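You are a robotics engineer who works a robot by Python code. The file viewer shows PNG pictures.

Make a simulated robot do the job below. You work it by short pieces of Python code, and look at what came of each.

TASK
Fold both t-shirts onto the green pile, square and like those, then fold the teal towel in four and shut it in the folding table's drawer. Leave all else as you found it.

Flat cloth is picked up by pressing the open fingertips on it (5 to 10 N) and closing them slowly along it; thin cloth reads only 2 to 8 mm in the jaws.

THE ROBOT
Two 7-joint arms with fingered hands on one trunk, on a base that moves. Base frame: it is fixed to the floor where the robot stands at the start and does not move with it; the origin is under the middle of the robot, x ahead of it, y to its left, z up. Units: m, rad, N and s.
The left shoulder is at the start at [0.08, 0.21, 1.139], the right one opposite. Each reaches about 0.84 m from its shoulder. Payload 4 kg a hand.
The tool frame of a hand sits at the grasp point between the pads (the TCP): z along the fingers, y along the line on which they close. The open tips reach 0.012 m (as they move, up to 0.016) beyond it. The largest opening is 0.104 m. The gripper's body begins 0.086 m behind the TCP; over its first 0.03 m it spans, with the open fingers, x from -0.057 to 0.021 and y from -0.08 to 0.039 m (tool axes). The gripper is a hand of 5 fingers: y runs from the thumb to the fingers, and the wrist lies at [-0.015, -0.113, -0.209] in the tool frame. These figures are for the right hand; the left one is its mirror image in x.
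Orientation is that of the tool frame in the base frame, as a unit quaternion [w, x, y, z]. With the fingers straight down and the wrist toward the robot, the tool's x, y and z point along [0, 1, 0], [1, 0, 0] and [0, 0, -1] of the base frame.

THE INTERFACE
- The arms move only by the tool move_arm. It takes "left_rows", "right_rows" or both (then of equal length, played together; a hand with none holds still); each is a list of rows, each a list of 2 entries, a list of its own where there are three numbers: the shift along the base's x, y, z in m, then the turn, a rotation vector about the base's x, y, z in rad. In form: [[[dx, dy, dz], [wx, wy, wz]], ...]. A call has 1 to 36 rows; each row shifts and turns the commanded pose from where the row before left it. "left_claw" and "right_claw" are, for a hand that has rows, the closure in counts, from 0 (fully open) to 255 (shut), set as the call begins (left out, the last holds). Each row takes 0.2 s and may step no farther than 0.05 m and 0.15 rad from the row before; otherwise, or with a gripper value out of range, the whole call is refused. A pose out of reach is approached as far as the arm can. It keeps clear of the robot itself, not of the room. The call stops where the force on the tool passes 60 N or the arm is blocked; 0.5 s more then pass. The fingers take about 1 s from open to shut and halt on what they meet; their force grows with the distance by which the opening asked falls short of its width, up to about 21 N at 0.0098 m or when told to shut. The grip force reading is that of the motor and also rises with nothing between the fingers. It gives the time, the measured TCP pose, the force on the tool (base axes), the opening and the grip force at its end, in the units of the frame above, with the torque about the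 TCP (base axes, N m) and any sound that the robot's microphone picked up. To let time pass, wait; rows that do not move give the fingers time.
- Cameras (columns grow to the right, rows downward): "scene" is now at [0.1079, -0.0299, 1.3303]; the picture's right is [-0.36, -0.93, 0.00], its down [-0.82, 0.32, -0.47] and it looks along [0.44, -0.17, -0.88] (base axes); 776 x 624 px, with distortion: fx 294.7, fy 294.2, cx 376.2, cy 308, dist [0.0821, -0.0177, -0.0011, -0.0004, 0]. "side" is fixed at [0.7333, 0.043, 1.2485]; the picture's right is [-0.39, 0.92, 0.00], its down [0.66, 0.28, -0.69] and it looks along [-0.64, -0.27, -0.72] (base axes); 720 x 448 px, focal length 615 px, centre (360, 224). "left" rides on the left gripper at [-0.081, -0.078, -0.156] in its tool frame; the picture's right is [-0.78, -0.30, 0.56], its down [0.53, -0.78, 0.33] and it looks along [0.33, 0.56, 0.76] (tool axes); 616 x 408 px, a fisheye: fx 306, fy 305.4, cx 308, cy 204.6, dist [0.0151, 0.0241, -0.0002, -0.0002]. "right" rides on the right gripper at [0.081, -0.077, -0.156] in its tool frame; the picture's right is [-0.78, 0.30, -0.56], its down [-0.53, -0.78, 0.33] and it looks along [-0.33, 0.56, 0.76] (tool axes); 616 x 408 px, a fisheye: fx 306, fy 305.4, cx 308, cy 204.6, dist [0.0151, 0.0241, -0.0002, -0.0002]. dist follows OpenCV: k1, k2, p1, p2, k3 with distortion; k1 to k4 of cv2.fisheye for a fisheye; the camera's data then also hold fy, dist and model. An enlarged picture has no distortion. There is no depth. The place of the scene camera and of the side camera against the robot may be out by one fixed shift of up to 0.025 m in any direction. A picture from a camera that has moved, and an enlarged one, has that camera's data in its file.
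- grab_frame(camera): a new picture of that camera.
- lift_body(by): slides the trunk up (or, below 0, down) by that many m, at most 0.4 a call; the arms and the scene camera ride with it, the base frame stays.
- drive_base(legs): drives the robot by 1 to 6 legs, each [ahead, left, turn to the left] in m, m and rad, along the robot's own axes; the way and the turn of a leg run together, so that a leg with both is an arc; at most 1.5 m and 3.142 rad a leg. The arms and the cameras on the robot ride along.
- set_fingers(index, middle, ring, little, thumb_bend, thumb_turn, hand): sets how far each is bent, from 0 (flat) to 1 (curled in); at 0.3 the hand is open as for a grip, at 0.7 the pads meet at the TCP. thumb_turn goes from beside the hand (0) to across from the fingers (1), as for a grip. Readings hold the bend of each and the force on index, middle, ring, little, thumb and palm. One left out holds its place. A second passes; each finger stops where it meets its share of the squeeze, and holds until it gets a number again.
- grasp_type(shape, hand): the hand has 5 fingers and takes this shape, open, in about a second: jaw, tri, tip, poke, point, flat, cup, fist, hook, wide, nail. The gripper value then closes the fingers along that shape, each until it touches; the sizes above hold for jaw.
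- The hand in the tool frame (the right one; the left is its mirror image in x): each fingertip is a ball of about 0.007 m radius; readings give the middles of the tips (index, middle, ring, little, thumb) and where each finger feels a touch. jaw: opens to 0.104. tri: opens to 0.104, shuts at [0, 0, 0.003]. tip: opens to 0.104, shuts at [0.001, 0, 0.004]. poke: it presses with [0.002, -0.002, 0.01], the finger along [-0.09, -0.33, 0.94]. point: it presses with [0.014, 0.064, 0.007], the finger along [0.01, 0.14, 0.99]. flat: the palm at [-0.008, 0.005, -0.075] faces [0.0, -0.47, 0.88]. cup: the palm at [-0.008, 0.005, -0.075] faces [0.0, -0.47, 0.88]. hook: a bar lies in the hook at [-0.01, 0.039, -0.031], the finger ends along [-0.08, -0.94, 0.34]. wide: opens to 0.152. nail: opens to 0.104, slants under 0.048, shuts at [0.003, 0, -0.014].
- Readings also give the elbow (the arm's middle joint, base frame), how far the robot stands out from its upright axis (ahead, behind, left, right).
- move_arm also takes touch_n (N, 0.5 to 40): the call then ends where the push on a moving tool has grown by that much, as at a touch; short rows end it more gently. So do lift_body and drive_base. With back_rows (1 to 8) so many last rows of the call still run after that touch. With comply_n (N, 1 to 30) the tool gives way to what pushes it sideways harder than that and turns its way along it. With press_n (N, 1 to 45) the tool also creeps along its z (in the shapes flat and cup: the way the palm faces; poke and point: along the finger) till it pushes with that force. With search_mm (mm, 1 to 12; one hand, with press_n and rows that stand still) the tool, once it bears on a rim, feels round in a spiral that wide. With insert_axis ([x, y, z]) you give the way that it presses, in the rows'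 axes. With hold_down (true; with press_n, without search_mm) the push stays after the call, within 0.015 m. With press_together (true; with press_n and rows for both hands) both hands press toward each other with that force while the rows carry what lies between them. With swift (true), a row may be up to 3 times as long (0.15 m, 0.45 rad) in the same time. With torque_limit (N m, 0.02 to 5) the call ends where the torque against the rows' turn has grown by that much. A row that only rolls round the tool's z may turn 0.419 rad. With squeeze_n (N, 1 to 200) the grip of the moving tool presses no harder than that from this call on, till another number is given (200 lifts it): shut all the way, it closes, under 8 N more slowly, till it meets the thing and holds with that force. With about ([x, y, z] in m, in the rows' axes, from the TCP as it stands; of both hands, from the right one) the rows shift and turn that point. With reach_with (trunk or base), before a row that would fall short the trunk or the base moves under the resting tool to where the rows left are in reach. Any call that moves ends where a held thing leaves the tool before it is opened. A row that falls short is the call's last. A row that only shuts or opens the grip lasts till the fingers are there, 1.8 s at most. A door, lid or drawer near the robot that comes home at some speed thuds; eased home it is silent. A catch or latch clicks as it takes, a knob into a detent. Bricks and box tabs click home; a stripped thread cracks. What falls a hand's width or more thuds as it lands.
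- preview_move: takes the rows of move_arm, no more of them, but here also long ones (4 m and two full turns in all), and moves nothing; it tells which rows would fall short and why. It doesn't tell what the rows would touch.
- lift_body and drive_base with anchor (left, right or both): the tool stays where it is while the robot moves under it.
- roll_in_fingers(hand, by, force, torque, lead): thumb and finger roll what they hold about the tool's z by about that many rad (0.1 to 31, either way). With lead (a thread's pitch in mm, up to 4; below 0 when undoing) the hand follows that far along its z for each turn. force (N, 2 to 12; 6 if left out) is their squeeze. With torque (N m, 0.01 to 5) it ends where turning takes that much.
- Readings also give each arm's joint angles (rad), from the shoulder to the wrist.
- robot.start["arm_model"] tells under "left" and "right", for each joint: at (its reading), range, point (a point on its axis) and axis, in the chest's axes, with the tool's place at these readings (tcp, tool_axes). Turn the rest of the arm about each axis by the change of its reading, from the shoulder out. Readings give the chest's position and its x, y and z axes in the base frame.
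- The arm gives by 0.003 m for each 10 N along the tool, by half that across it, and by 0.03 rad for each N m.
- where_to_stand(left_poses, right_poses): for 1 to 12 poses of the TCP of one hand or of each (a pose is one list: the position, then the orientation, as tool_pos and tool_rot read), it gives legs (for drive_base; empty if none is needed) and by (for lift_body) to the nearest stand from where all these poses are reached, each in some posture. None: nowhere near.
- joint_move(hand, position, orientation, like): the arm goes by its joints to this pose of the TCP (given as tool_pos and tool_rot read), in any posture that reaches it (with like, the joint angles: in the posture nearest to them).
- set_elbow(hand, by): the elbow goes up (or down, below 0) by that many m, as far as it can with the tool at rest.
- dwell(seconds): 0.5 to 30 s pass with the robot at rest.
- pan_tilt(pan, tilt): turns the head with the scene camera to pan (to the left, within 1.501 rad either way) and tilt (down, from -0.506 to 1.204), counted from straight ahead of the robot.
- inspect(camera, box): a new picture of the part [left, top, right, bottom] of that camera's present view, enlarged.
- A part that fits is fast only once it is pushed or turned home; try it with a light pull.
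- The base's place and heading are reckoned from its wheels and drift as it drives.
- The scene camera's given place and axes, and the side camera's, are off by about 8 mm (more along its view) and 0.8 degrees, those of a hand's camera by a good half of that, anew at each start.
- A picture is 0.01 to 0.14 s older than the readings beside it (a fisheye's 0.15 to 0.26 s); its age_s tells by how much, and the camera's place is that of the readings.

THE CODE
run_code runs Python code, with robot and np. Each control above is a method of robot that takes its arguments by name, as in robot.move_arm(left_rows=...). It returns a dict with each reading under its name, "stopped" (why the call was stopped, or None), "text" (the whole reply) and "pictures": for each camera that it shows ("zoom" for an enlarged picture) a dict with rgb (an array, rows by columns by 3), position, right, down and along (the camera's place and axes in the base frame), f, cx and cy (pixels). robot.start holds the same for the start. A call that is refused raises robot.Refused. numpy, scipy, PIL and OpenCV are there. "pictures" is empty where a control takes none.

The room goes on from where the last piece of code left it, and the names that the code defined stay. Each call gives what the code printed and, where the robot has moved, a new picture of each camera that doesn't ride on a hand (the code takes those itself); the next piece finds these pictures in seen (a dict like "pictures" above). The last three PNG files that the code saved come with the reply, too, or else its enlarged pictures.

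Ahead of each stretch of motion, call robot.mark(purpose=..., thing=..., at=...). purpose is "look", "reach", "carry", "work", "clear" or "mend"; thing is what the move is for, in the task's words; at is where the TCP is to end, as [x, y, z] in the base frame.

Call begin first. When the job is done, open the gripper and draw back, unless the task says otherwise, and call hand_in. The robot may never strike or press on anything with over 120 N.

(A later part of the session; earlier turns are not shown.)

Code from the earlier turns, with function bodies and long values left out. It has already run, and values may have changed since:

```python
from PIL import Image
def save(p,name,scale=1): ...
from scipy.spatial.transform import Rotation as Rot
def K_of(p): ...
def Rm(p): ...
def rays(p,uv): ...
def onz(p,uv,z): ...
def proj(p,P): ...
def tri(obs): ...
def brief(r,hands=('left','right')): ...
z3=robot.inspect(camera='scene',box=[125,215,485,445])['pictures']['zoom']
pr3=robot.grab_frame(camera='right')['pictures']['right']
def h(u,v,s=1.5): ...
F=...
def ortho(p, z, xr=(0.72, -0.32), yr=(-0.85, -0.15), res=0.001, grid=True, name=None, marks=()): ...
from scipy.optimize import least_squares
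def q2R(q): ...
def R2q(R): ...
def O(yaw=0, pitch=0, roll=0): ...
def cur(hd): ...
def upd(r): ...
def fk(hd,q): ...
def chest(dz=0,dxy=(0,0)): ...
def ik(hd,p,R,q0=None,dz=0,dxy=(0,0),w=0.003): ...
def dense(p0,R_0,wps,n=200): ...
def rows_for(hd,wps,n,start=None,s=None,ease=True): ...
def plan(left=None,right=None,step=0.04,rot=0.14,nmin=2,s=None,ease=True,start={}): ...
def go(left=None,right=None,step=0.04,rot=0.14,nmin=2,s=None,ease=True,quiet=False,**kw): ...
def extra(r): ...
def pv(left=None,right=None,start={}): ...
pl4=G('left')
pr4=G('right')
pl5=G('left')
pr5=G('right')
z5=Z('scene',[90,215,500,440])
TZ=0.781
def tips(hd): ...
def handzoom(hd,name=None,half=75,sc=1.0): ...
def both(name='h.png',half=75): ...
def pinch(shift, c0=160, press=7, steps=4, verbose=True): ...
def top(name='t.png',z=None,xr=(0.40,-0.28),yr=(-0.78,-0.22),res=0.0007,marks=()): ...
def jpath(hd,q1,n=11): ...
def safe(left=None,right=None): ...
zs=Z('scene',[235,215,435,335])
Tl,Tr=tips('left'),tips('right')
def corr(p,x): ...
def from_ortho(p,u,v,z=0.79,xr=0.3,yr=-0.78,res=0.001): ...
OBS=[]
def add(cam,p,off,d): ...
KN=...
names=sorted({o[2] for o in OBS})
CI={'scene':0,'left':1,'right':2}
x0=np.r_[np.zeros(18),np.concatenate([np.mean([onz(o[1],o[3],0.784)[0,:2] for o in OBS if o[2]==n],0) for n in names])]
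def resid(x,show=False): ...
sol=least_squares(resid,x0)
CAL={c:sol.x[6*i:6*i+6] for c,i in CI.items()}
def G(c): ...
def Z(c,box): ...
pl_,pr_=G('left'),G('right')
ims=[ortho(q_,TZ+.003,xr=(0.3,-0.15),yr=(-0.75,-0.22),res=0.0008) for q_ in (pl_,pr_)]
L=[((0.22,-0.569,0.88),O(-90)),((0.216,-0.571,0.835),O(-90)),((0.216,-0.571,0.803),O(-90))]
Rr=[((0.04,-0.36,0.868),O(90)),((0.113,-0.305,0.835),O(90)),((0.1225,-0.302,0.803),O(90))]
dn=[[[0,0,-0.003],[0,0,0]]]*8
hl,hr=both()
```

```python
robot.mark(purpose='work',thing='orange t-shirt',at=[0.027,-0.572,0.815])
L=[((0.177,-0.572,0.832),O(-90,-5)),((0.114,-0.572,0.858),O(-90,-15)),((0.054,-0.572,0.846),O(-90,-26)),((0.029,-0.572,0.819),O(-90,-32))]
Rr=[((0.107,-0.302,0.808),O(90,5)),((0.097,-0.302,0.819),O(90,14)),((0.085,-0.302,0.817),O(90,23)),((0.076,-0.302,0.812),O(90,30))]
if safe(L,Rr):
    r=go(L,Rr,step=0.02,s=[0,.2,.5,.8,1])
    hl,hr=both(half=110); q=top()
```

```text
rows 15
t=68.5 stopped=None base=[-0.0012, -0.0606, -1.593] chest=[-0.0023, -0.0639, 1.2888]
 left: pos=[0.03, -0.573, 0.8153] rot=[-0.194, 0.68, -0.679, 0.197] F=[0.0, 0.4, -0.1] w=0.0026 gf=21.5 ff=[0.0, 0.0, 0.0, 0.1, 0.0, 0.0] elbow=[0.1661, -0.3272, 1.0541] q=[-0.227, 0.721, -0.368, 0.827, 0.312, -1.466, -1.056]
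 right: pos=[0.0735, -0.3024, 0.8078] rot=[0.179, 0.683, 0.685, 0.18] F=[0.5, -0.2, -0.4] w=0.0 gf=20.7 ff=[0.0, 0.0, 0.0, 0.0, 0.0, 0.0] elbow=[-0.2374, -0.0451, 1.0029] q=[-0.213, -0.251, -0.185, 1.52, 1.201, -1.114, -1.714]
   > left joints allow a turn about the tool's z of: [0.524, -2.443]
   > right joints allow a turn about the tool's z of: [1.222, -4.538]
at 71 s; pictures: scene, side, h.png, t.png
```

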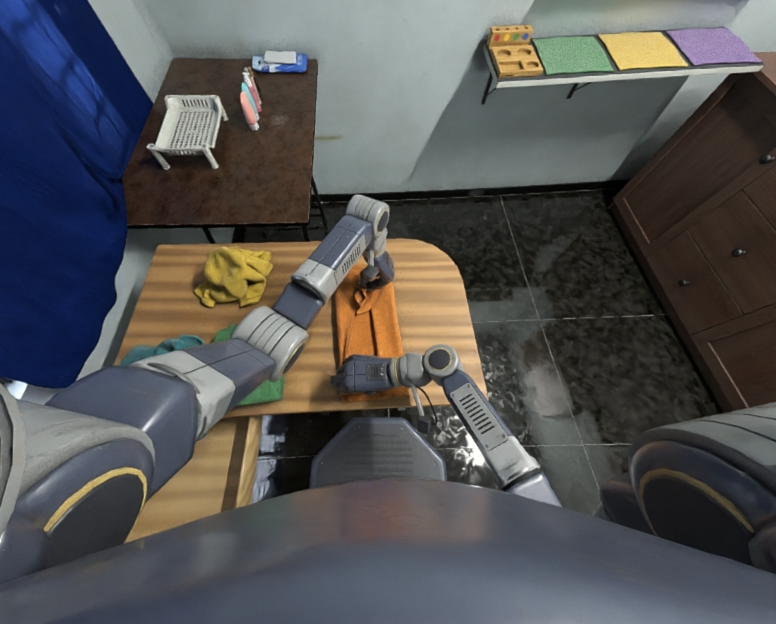

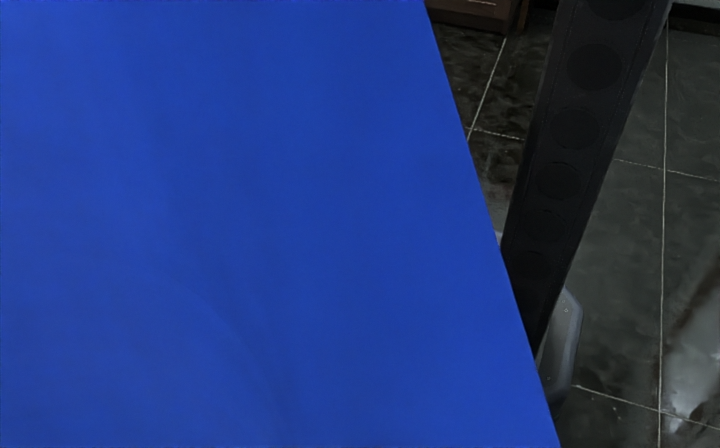

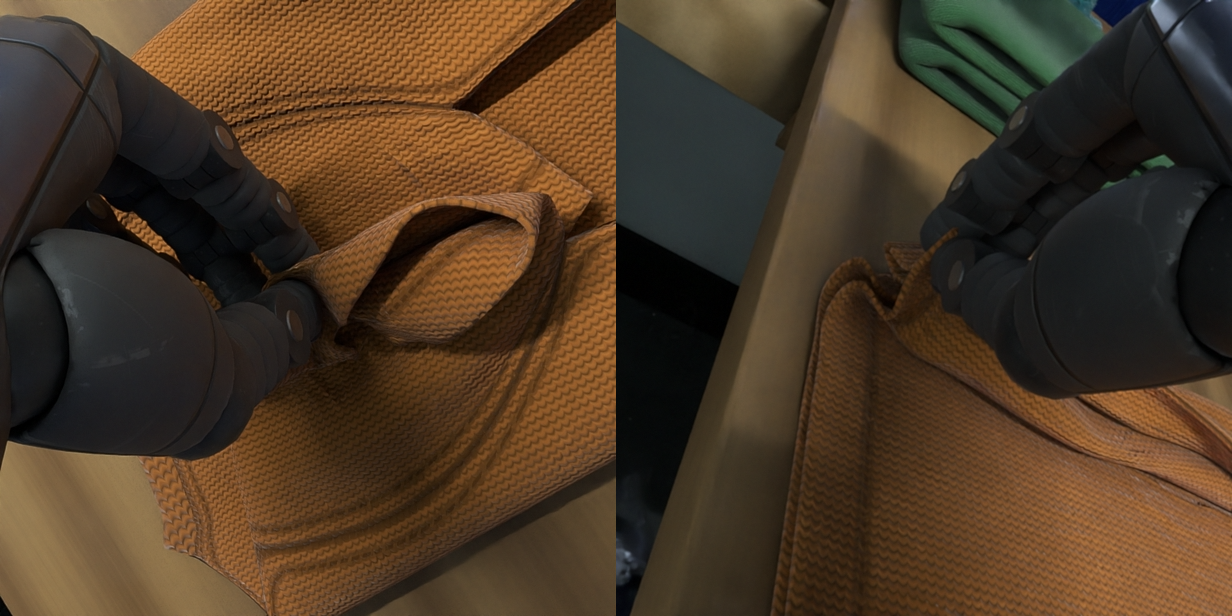

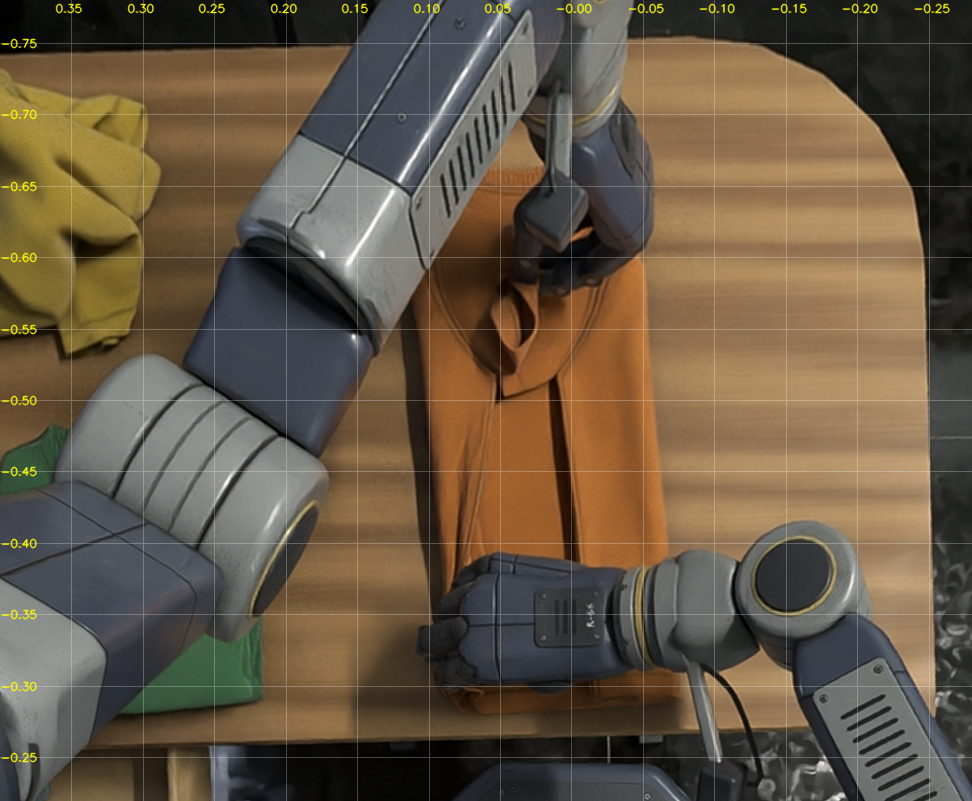

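```python
robot.mark(purpose='work',thing='orange t-shirt',at=[-0.04,-0.572,0.808])
L=[((0.0,-0.572,0.82),O(-90,-22)),((-0.045,-0.572,0.810),O(-90,-3))]
Rr=[((0.048,-0.302,0.812),O(90,22)),((0.02,-0.302,0.808),O(90,8))]
if safe(L,Rr):
    r=go(L,Rr,step=0.014,s=[0,.5,1],left_claw=175,right_claw=175)
    hl,hr=both(half=110); q=top()
```

```text
rows 8
t=74.2 stopped=None base=[-0.0012, -0.0606, -1.593] chest=[-0.0023, -0.0637, 1.2888]
 left: pos=[-0.0466, -0.5717, 0.8099] rot=[0.022, -0.706, 0.708, -0.019] F=[0.0, -0.3, 0.3] w=0.0345 gf=0.0 ff=[0.0, 0.0, 0.0, 0.0, 0.0, 0.1] elbow=[0.1673, -0.3069, 1.0376] q=[-0.22, 0.646, -0.187, 0.829, 0.681, -1.276, -1.306]
 right: pos=[0.0208, -0.3009, 0.8085] rot=[0.05, 0.706, 0.705, 0.053] F=[-0.6, -0.2, -0.8] w=0.033 gf=0.1 ff=[0.1, 0.0, 0.0, 0.0, 0.0, 0.1] elbow=[-0.2407, -0.0386, 1.0052] q=[-0.262, -0.272, -0.176, 1.752, 0.719, -1.22, -1.333]
   > left joints allow a turn about the tool's z of: [0.524, -2.793]
   > right joints allow a turn about the tool's z of: [1.222, -1.92]
at 74 s; pictures: scene, side, h.png, t.png
```

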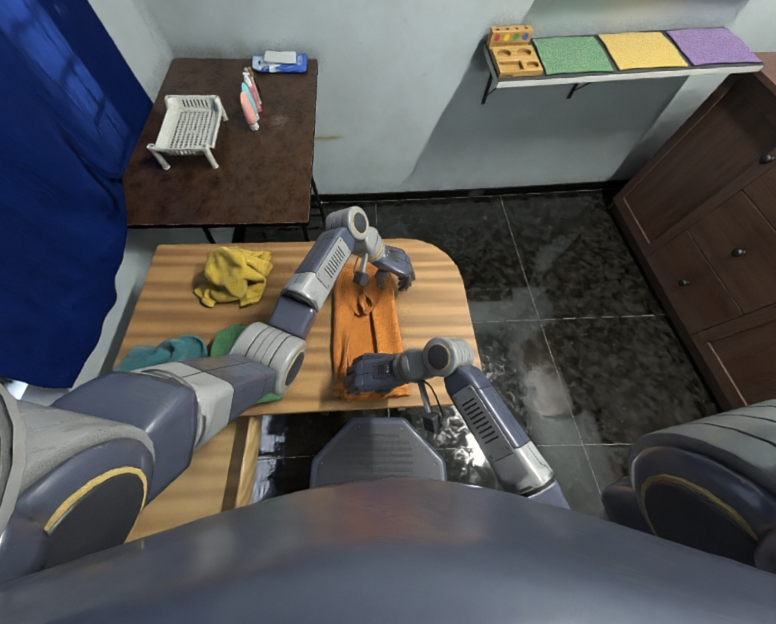

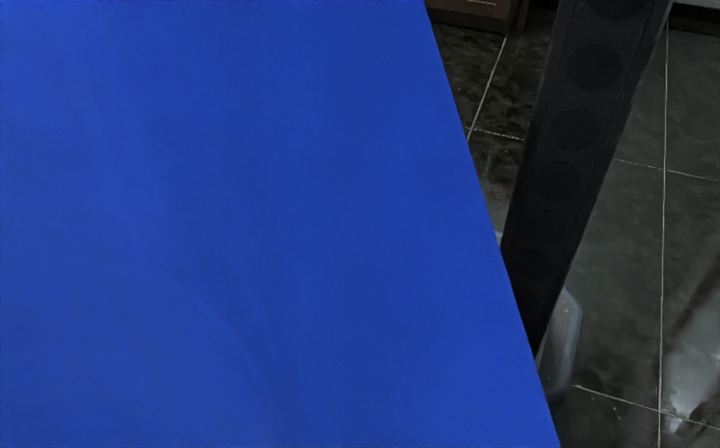

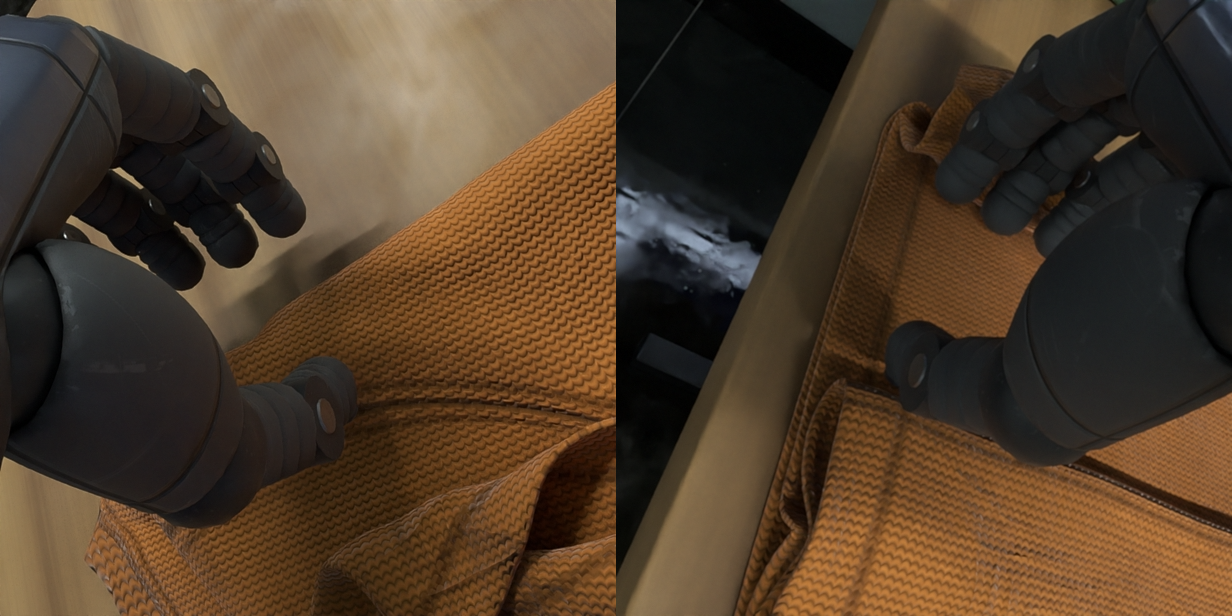

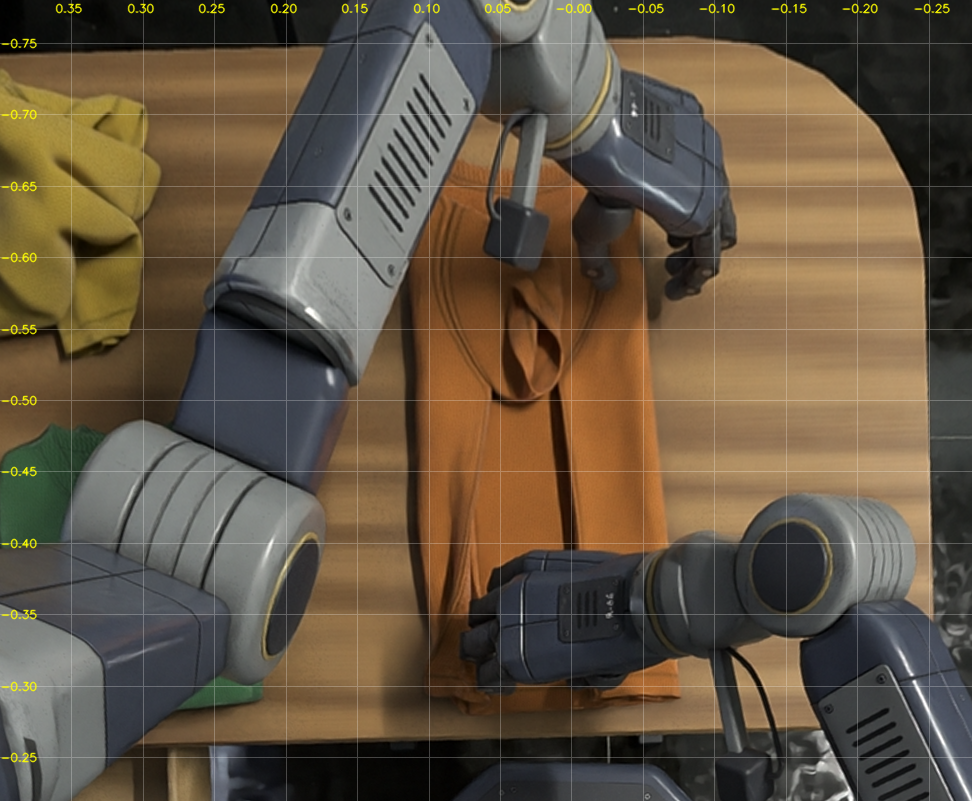

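```python
save(Z('right',[120,60,420,400]),'r.png',1.4); save(Z('left',[260,150,616,408]),'l.png',1.4)
s=G('scene'); c=proj(s,[(0.05,-0.42,0.79)])[0]; save(Z('scene',[c[0]-60,c[1]-75,c[0]+70,c[1]+65]),'a.png',1.3)
```

```text
at 74 s; pictures: r.png, l.png, a.png
```

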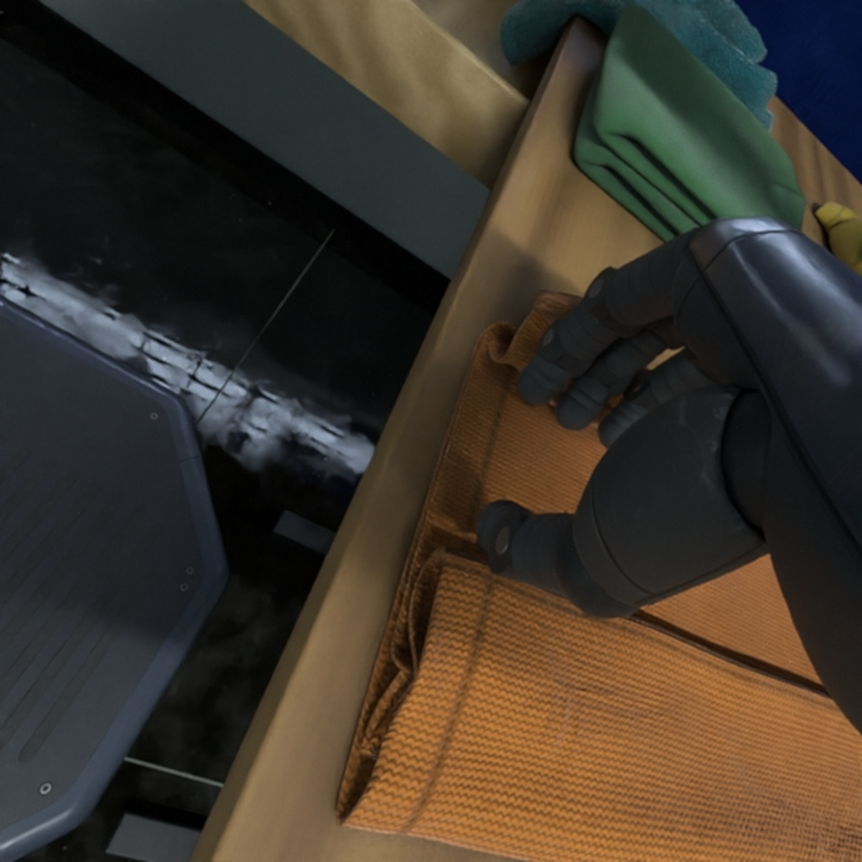

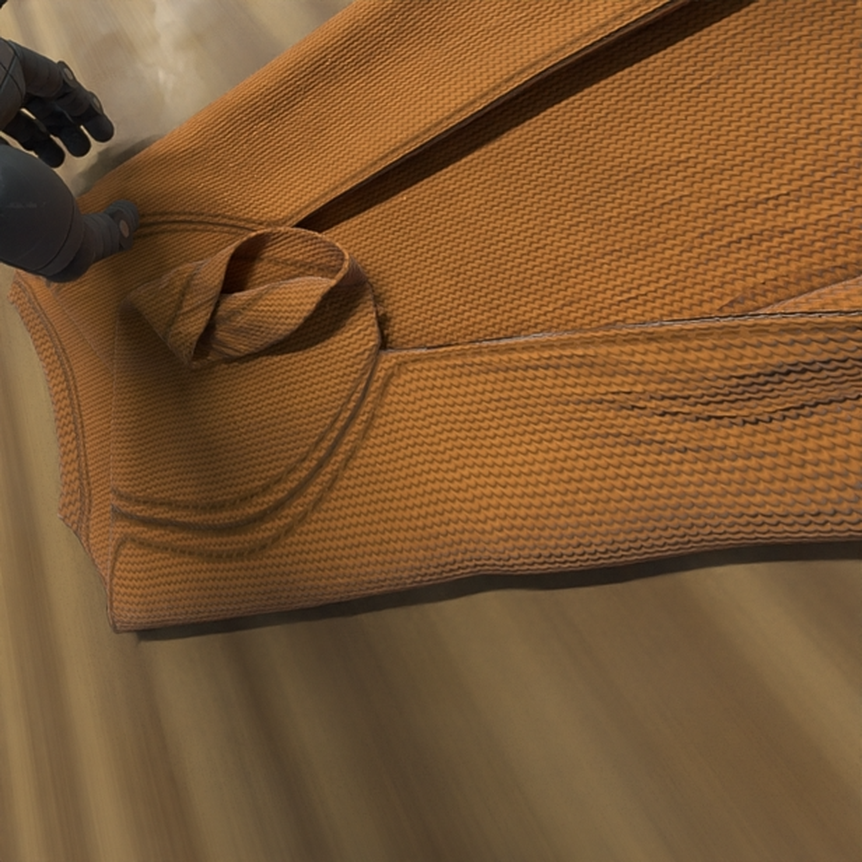

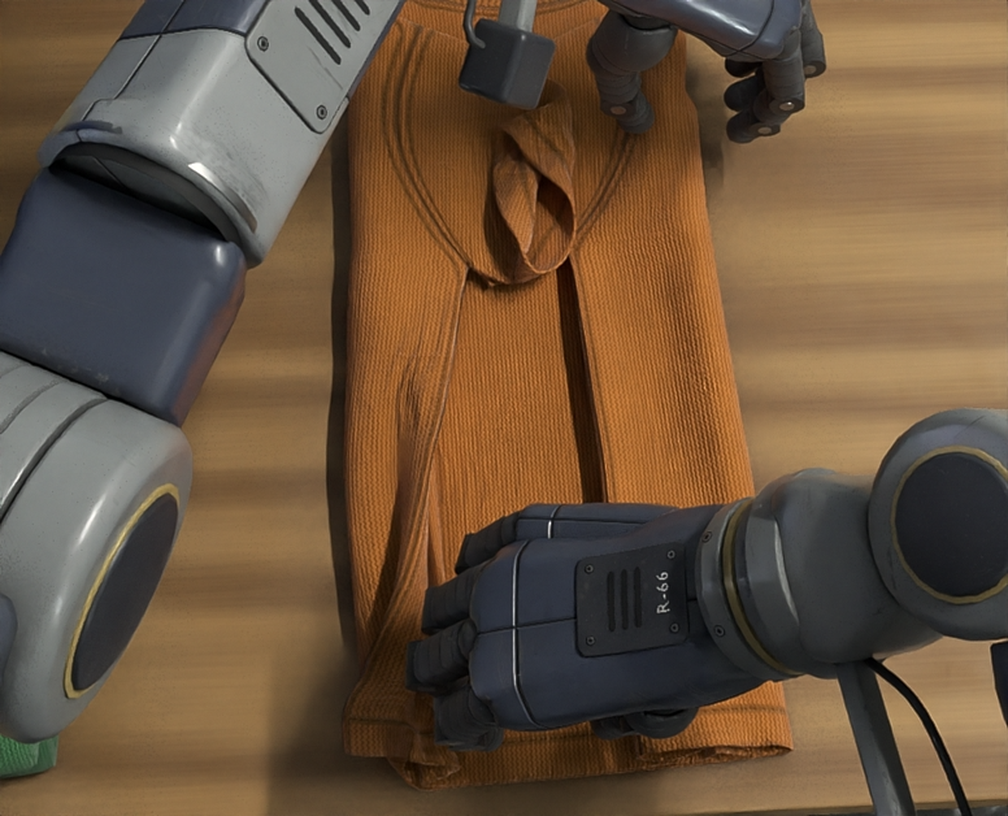

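```python
za=Z('scene',[c[0]-60,c[1]-75,c[0]+70,c[1]+65]); zr_=Z('right',[120,60,420,400]); zl_=Z('left',[260,150,616,408])
print('corner',tri([(za,h(346,753,1.3)),(zr_,h(541,291,1.4))]))
print('inner bend',tri([(za,h(458,775,1.3)),(zr_,h(503,366,1.4))]))
print('outer fold',tri([(za,h(388,762,1.3)),(zr_,h(505,324,1.4))]))
print('flapR corner',tri([(za,h(637,757,1.3)),(zr_,h(441,549,1.4))]))
print('right corner',tri([(za,h(792,748,1.3)),(zr_,h(340,822,1.4))]))
print('sleeve tip',tri([(za,h(500,128,1.3)),(zl_,h(192,366,1.4))]))
print('sleeve low',tri([(za,h(545,272,1.3)),(zl_,h(345,255,1.4))]))
print('pit',tri([(za,h(468,268,1.3)),(zl_,h(382,352,1.4))]))
save(Z('right',[250,140,350,240]),'r.png',1.2)
c2=proj(s,[(0.07,-0.31,0.79)])[0]; save(Z('scene',[c2[0]-30,c2[1]-35,c2[0]+30,c2[1]+20]),'a.png',1.0)
```

```text
corner (array([ 0.10035795, -0.29177387,  0.79248892]), [0.0005815973988084217, 0.0005815973988084334])
inner bend (array([ 0.05574374, -0.28477026,  0.79216882]), [0.0017029419755746492, 0.0017029419755746067])
outer fold (array([ 0.08557486, -0.28863117,  0.77946443]), [0.0022625333637232977, 0.0022625333637233884])
flapR corner (array([-0.01372635, -0.28849919,  0.78996941]), [0.00040975996632088626, 0.00040975996632082836])
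right corner (array([-0.0772894 , -0.2943927 ,  0.77129398]), [3.076896110856184e-06, 3.0768961107841782e-06])
sleeve tip (array([ 0.03957419, -0.55574129,  0.82549484]), [0.0003346608211503191, 0.0003346608211503901])
sleeve low (array([ 0.0232017 , -0.49349798,  0.80671921]), [0.0029087183316863848, 0.0029087183316863605])
pit (array([ 0.05539445, -0.50098353,  0.79670835]), [0.0007214347038769753, 0.0007214347038770024])
at 74 s; pictures: r.png, a.png
```

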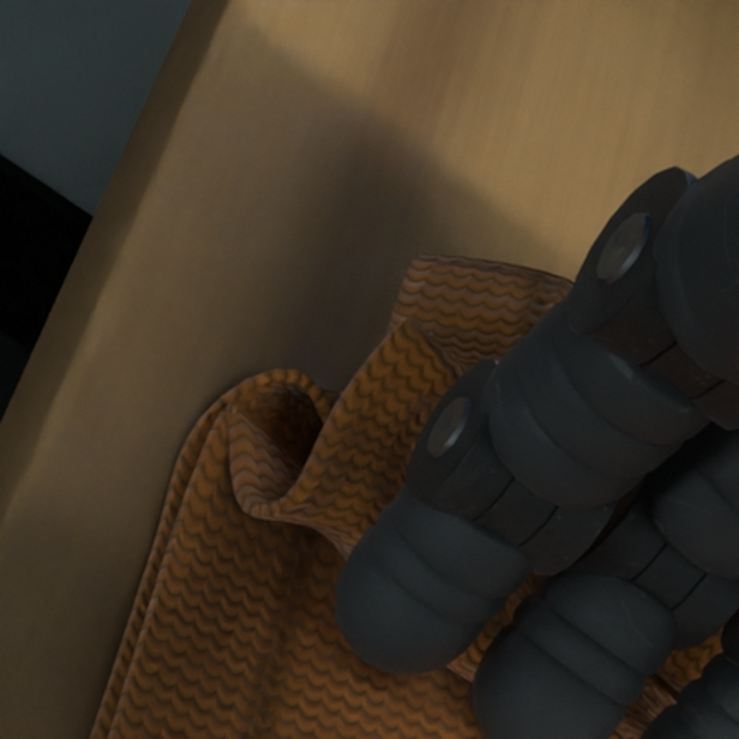

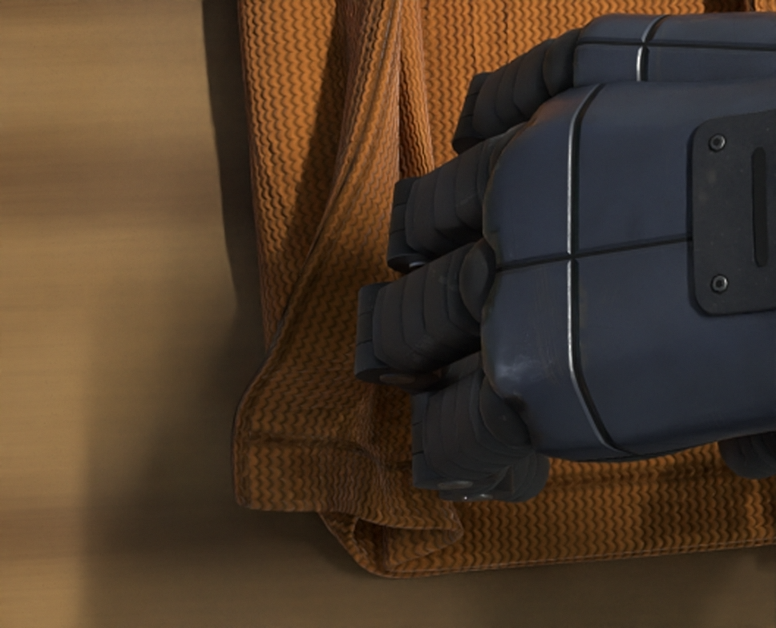

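```python
def tcp_for_tip(tip,R,local): return np.array(tip)-R.apply(local)
Rs=O(90,-20); loc=[0,0.0285,0.0035]
def rt(x,z_): return (tcp_for_tip((x,-0.303,z_),Rs,loc),Rs)
robot.mark(purpose='mend',thing='orange t-shirt',at=[0.094,-0.303,0.803])
L=[((-0.02,-0.565,0.86),O(-90)),((0.06,-0.545,0.868),O(-90)),((0.11,-0.533,0.85),O(-90)),((0.098,-0.531,0.825),O(-90))]
Rr=[((0.022,-0.302,0.845),O(90,3)),((0.06,-0.303,0.852),O(90,-8)),rt(0.121,0.822),rt(0.119,0.790)]
L2=[((0.075,-0.531,0.815),O(-90)),((0.055,-0.531,0.811),O(-90)),((0.03,-0.533,0.809),O(-90)),((0.0,-0.537,0.808),O(-90)),((-0.04,-0.542,0.807),O(-90))]
R2=[rt(0.101,0.791),rt(0.085,0.808),rt(0.058,0.817),rt(0.034,0.807),rt(0.012,0.799)]
if safe(L+L2,Rr+R2):
    r=go(L,Rr,step=0.028,s=[0,.28,.58,.8,1],left_claw=215,right_claw=150)
    hr=handzoom('right','h.png',110); print(tips('right').round(3))
```

```text
rows 15
t=77.9 stopped=None base=[-0.0011, -0.0606, -1.593] chest=[0.0002, -0.0635, 1.2894]
 left: pos=[0.0996, -0.5301, 0.8251] rot=[-0.002, -0.707, 0.707, 0.002] F=[-0.1, -0.4, 0.3] w=0.0172 gf=0.1 ff=[0.0, 0.1, 0.0, 0.1, 0.0, 0.0] elbow=[0.2199, -0.2443, 1.0056] q=[0.115, 0.4, -0.11, 1.206, 0.693, -1.588, -1.543]
 right: pos=[0.0935, -0.3034, 0.8023] rot=[-0.122, 0.697, 0.695, -0.125] F=[0.3, -0.5, -0.5] w=0.0414 gf=0.0 ff=[0.1, 0.0, 0.1, 0.1, 0.0, 0.0] elbow=[-0.204, -0.1759, 0.9914] q=[-0.564, 0.187, -0.525, 1.501, 0.232, -1.401, -0.51]
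   > left joints allow a turn about the tool's z of: [1.92, -1.571]
   > right joints allow a turn about the tool's z of: [1.396, -1.222]
[[ 0.119 -0.297  0.789]
 [ 0.12  -0.315  0.789]
 [ 0.12  -0.332  0.791]
 [ 0.126 -0.347  0.804]
 [ 0.065 -0.304  0.81 ]]
at 78 s; pictures: scene, side, h.png
```

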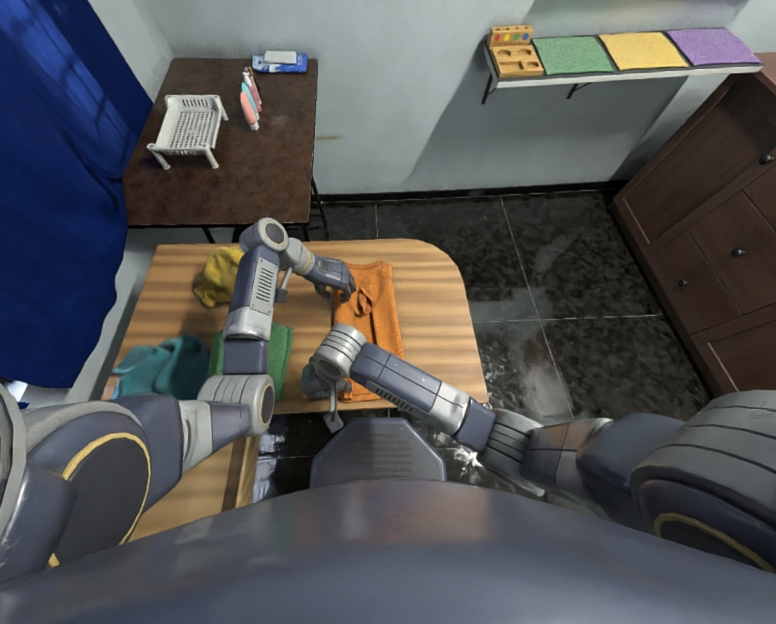

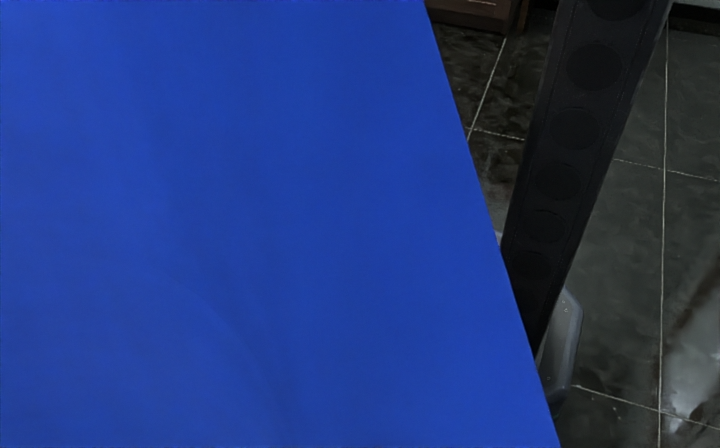

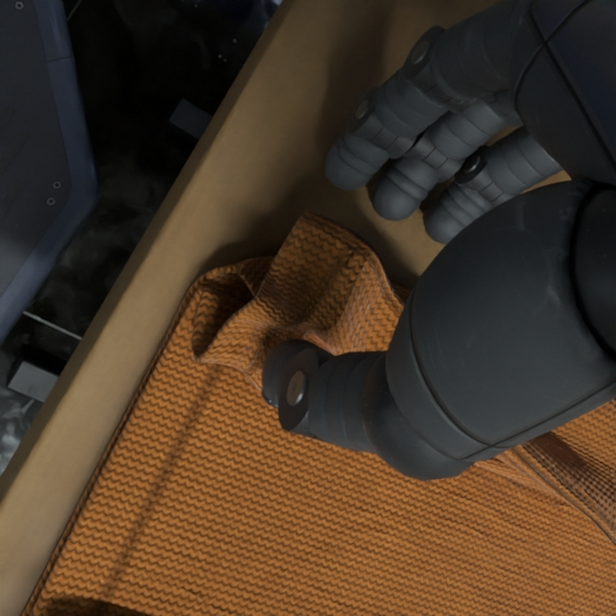

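```python
robot.mark(purpose='mend',thing='orange t-shirt',at=[-0.012,-0.303,0.812])
r=go(L2,R2,step=0.013,s=[0,.18,.38,.6,.8,1])
hl,hr=both(half=130); q=top()
```

```text
rows 14
t=81.2 stopped=None base=[-0.0012, -0.0606, -1.593] chest=[-0.0014, -0.064, 1.2894]
 left: pos=[-0.0427, -0.5423, 0.8082] rot=[0.003, -0.707, 0.707, -0.001] F=[0.5, 0.0, 0.5] w=0.0172 gf=0.0 ff=[0.0, 0.0, 0.0, 0.1, 0.0, 0.1] elbow=[0.1821, -0.2774, 1.0164] q=[-0.19, 0.524, -0.19, 0.983, 0.712, -1.293, -1.309]
 right: pos=[-0.0143, -0.3027, 0.8121] rot=[-0.125, 0.695, 0.698, -0.122] F=[-0.8, 0.5, 0.9] w=0.0414 gf=0.2 ff=[0.0, 0.0, 0.0, 0.1, 0.1, 0.0] elbow=[-0.2376, -0.0904, 0.9948] q=[-0.363, -0.11, -0.361, 1.791, 0.19, -1.501, -0.876]
   > left joints allow a turn about the tool's z of: [0.873, -1.571]
   > right joints allow a turn about the tool's z of: [1.92, -1.222]
at 81 s; pictures: scene, side, h.png, t.png
```

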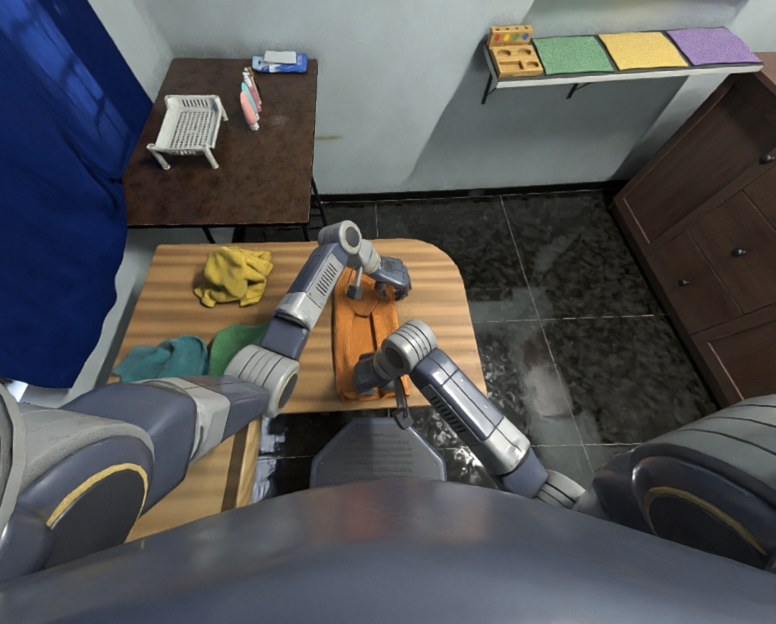

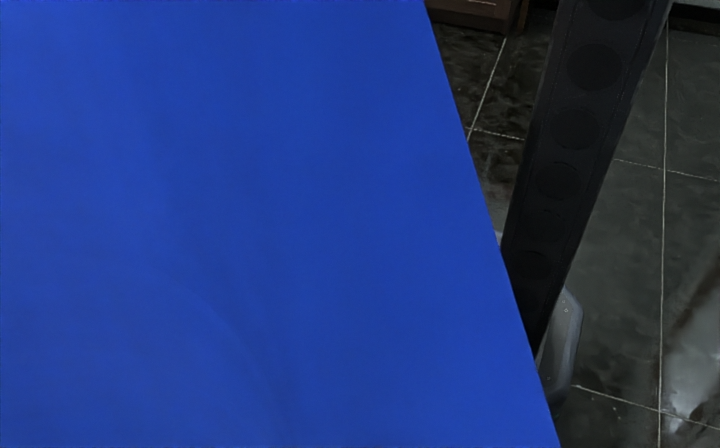

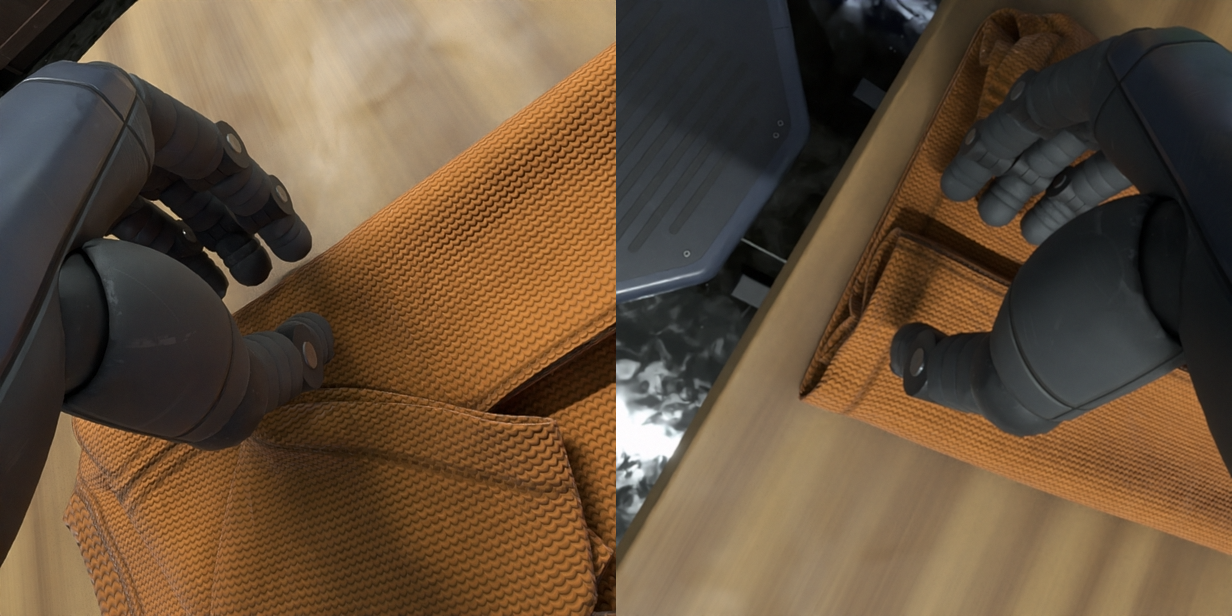

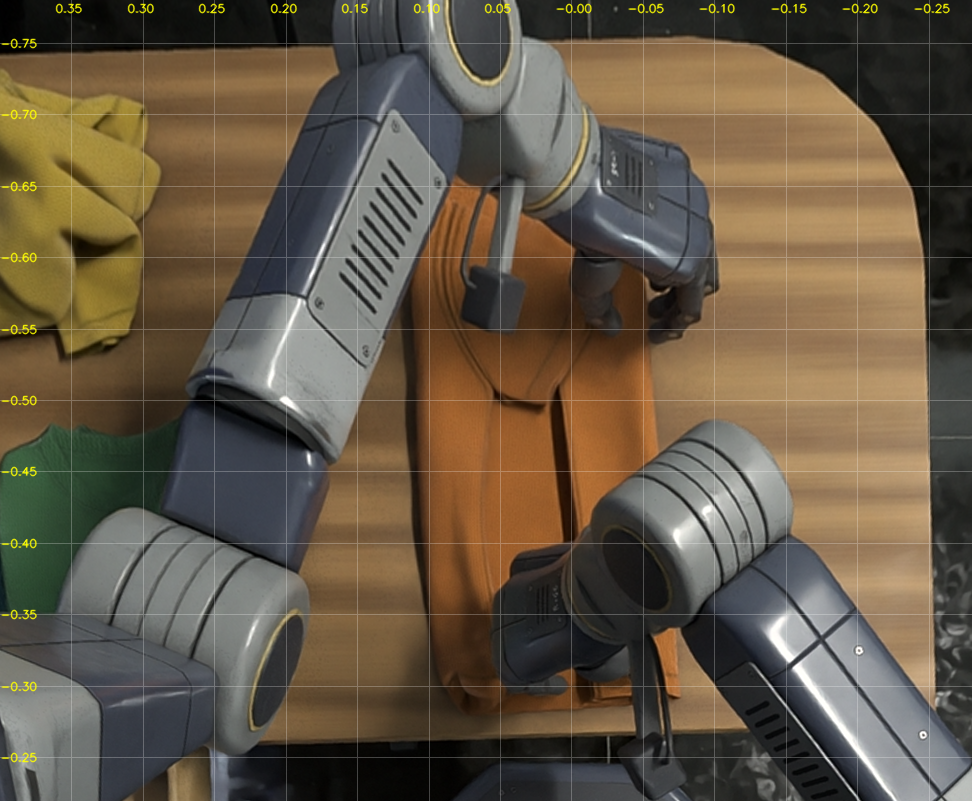

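```python
c=proj(G('right'),[(0.065,-0.30,0.795)])[0]; zr_=Z('right',[c[0]-45,c[1]-45,c[0]+55,c[1]+55]); save(zr_,'r.png',1.3)
c2=proj(s,[(0.06,-0.31,0.79)])[0]; za=Z('scene',[c2[0]-30,c2[1]-45,c2[0]+30,c2[1]+20]); save(za,'a.png',1.2)
save(G('left'),'l.png',1.5)
```

```text
at 81 s; pictures: r.png, a.png, l.png
```

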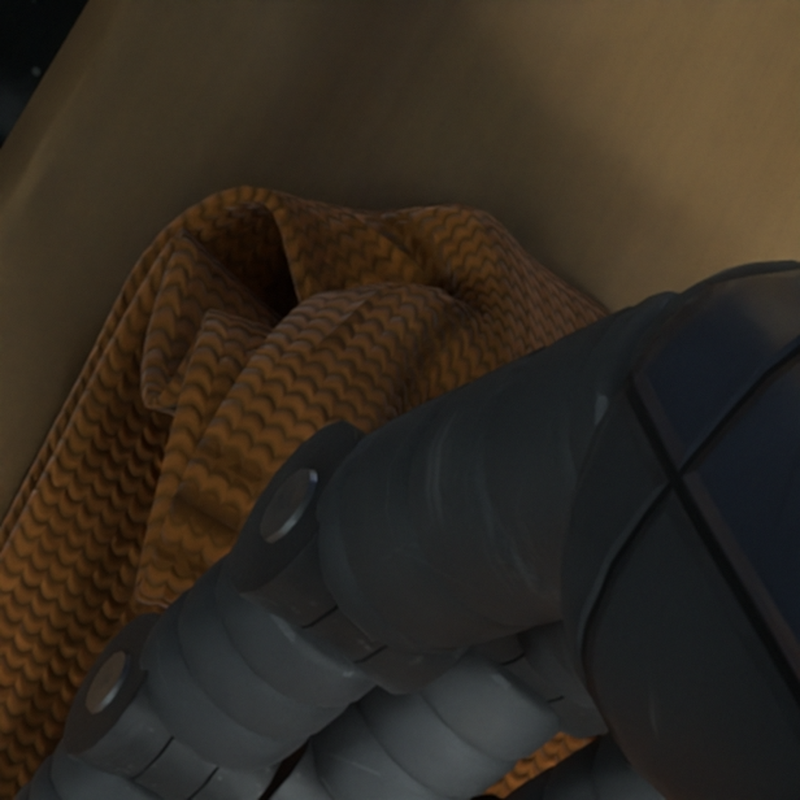

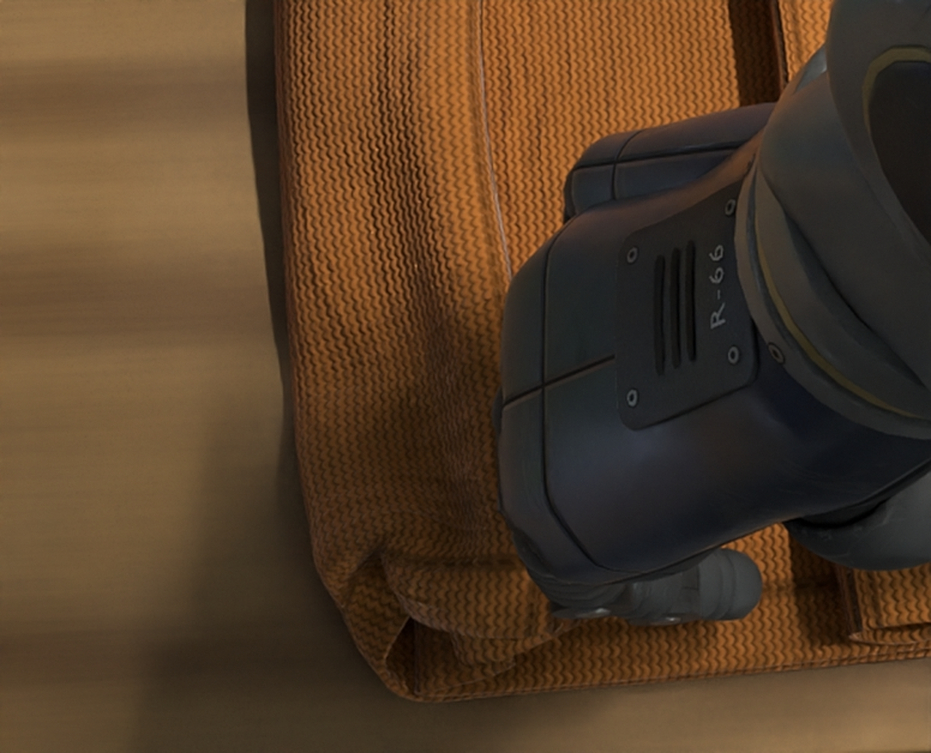

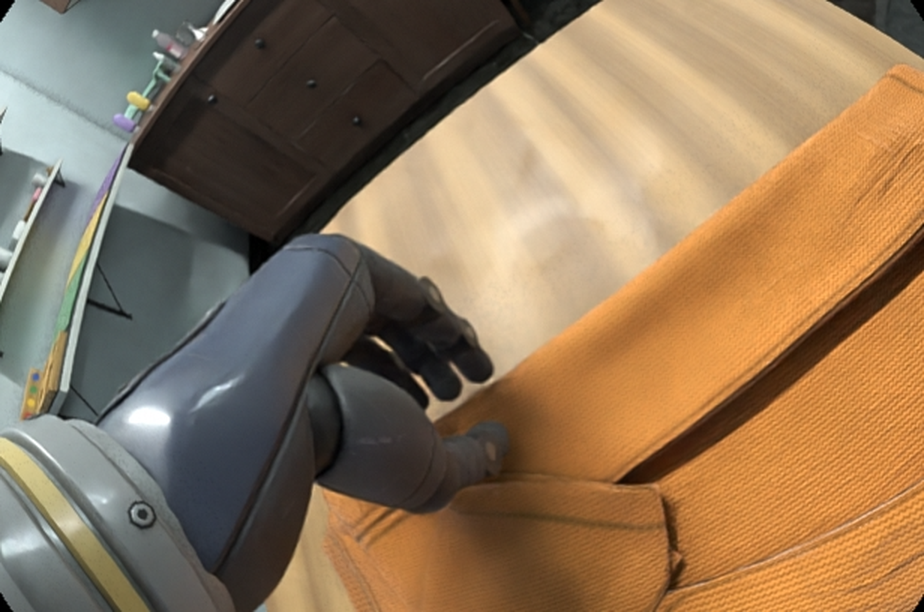

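```python
robot.mark(purpose='reach',thing='orange t-shirt',at=[-0.09,-0.57,0.875])
L=[((-0.01,-0.545,0.86),O(-85)),((0.09,-0.555,0.878),O(-65)),((0.16,-0.575,0.875),O(-40))]
Rr=[((-0.018,-0.33,0.855),O(85,-12)),((-0.05,-0.44,0.878),O(65)),((-0.10,-0.565,0.875),O(40))]
if safe(L,Rr):
    r=go(L,Rr,s=[0,.25,.6,1],left_claw=150,right_claw=150)
    q=top(xr=(0.25,-0.2),res=0.0005); pl_,pr_=G('left'),G('right')
    ims=[ortho(q_,TZ+.008,xr=(0.2,-0.15),yr=(-0.75,-0.4),res=0.0005) for q_ in (pl_,pr_)]
    Image.fromarray(np.hstack(ims)).save('b.png')
```

```text
rows 12
t=84.2 stopped=None base=[-0.0012, -0.0606, -1.593] chest=[-0.001, -0.0644, 1.2894]
 left: pos=[0.1622, -0.5747, 0.8746] rot=[0.003, 0.94, -0.342, 0.001] F=[-0.7, -0.3, 0.2] w=0.0423 gf=0.1 ff=[0.0, 0.1, 0.0, 0.0, 0.0, 0.0] elbow=[0.2104, -0.2109, 0.992] q=[0.119, 0.276, 0.023, 1.529, 0.461, -1.344, -0.817]
 right: pos=[-0.1, -0.5662, 0.8746] rot=[0.0, 0.94, 0.341, 0.001] F=[-0.2, 0.6, 0.2] w=0.0413 gf=0.2 ff=[0.0, 0.0, 0.0, 0.0, 0.1, 0.0] elbow=[-0.2103, -0.199, 0.9967] q=[-0.07, 0.283, -0.044, 1.524, 0.38, -1.269, -0.618]
   > left joints allow a turn about the tool's z of: [2.618, -3.665]
   > right joints allow a turn about the tool's z of: [3.316, -2.618]
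at 84 s; pictures: scene, side, t.png, b.png
```

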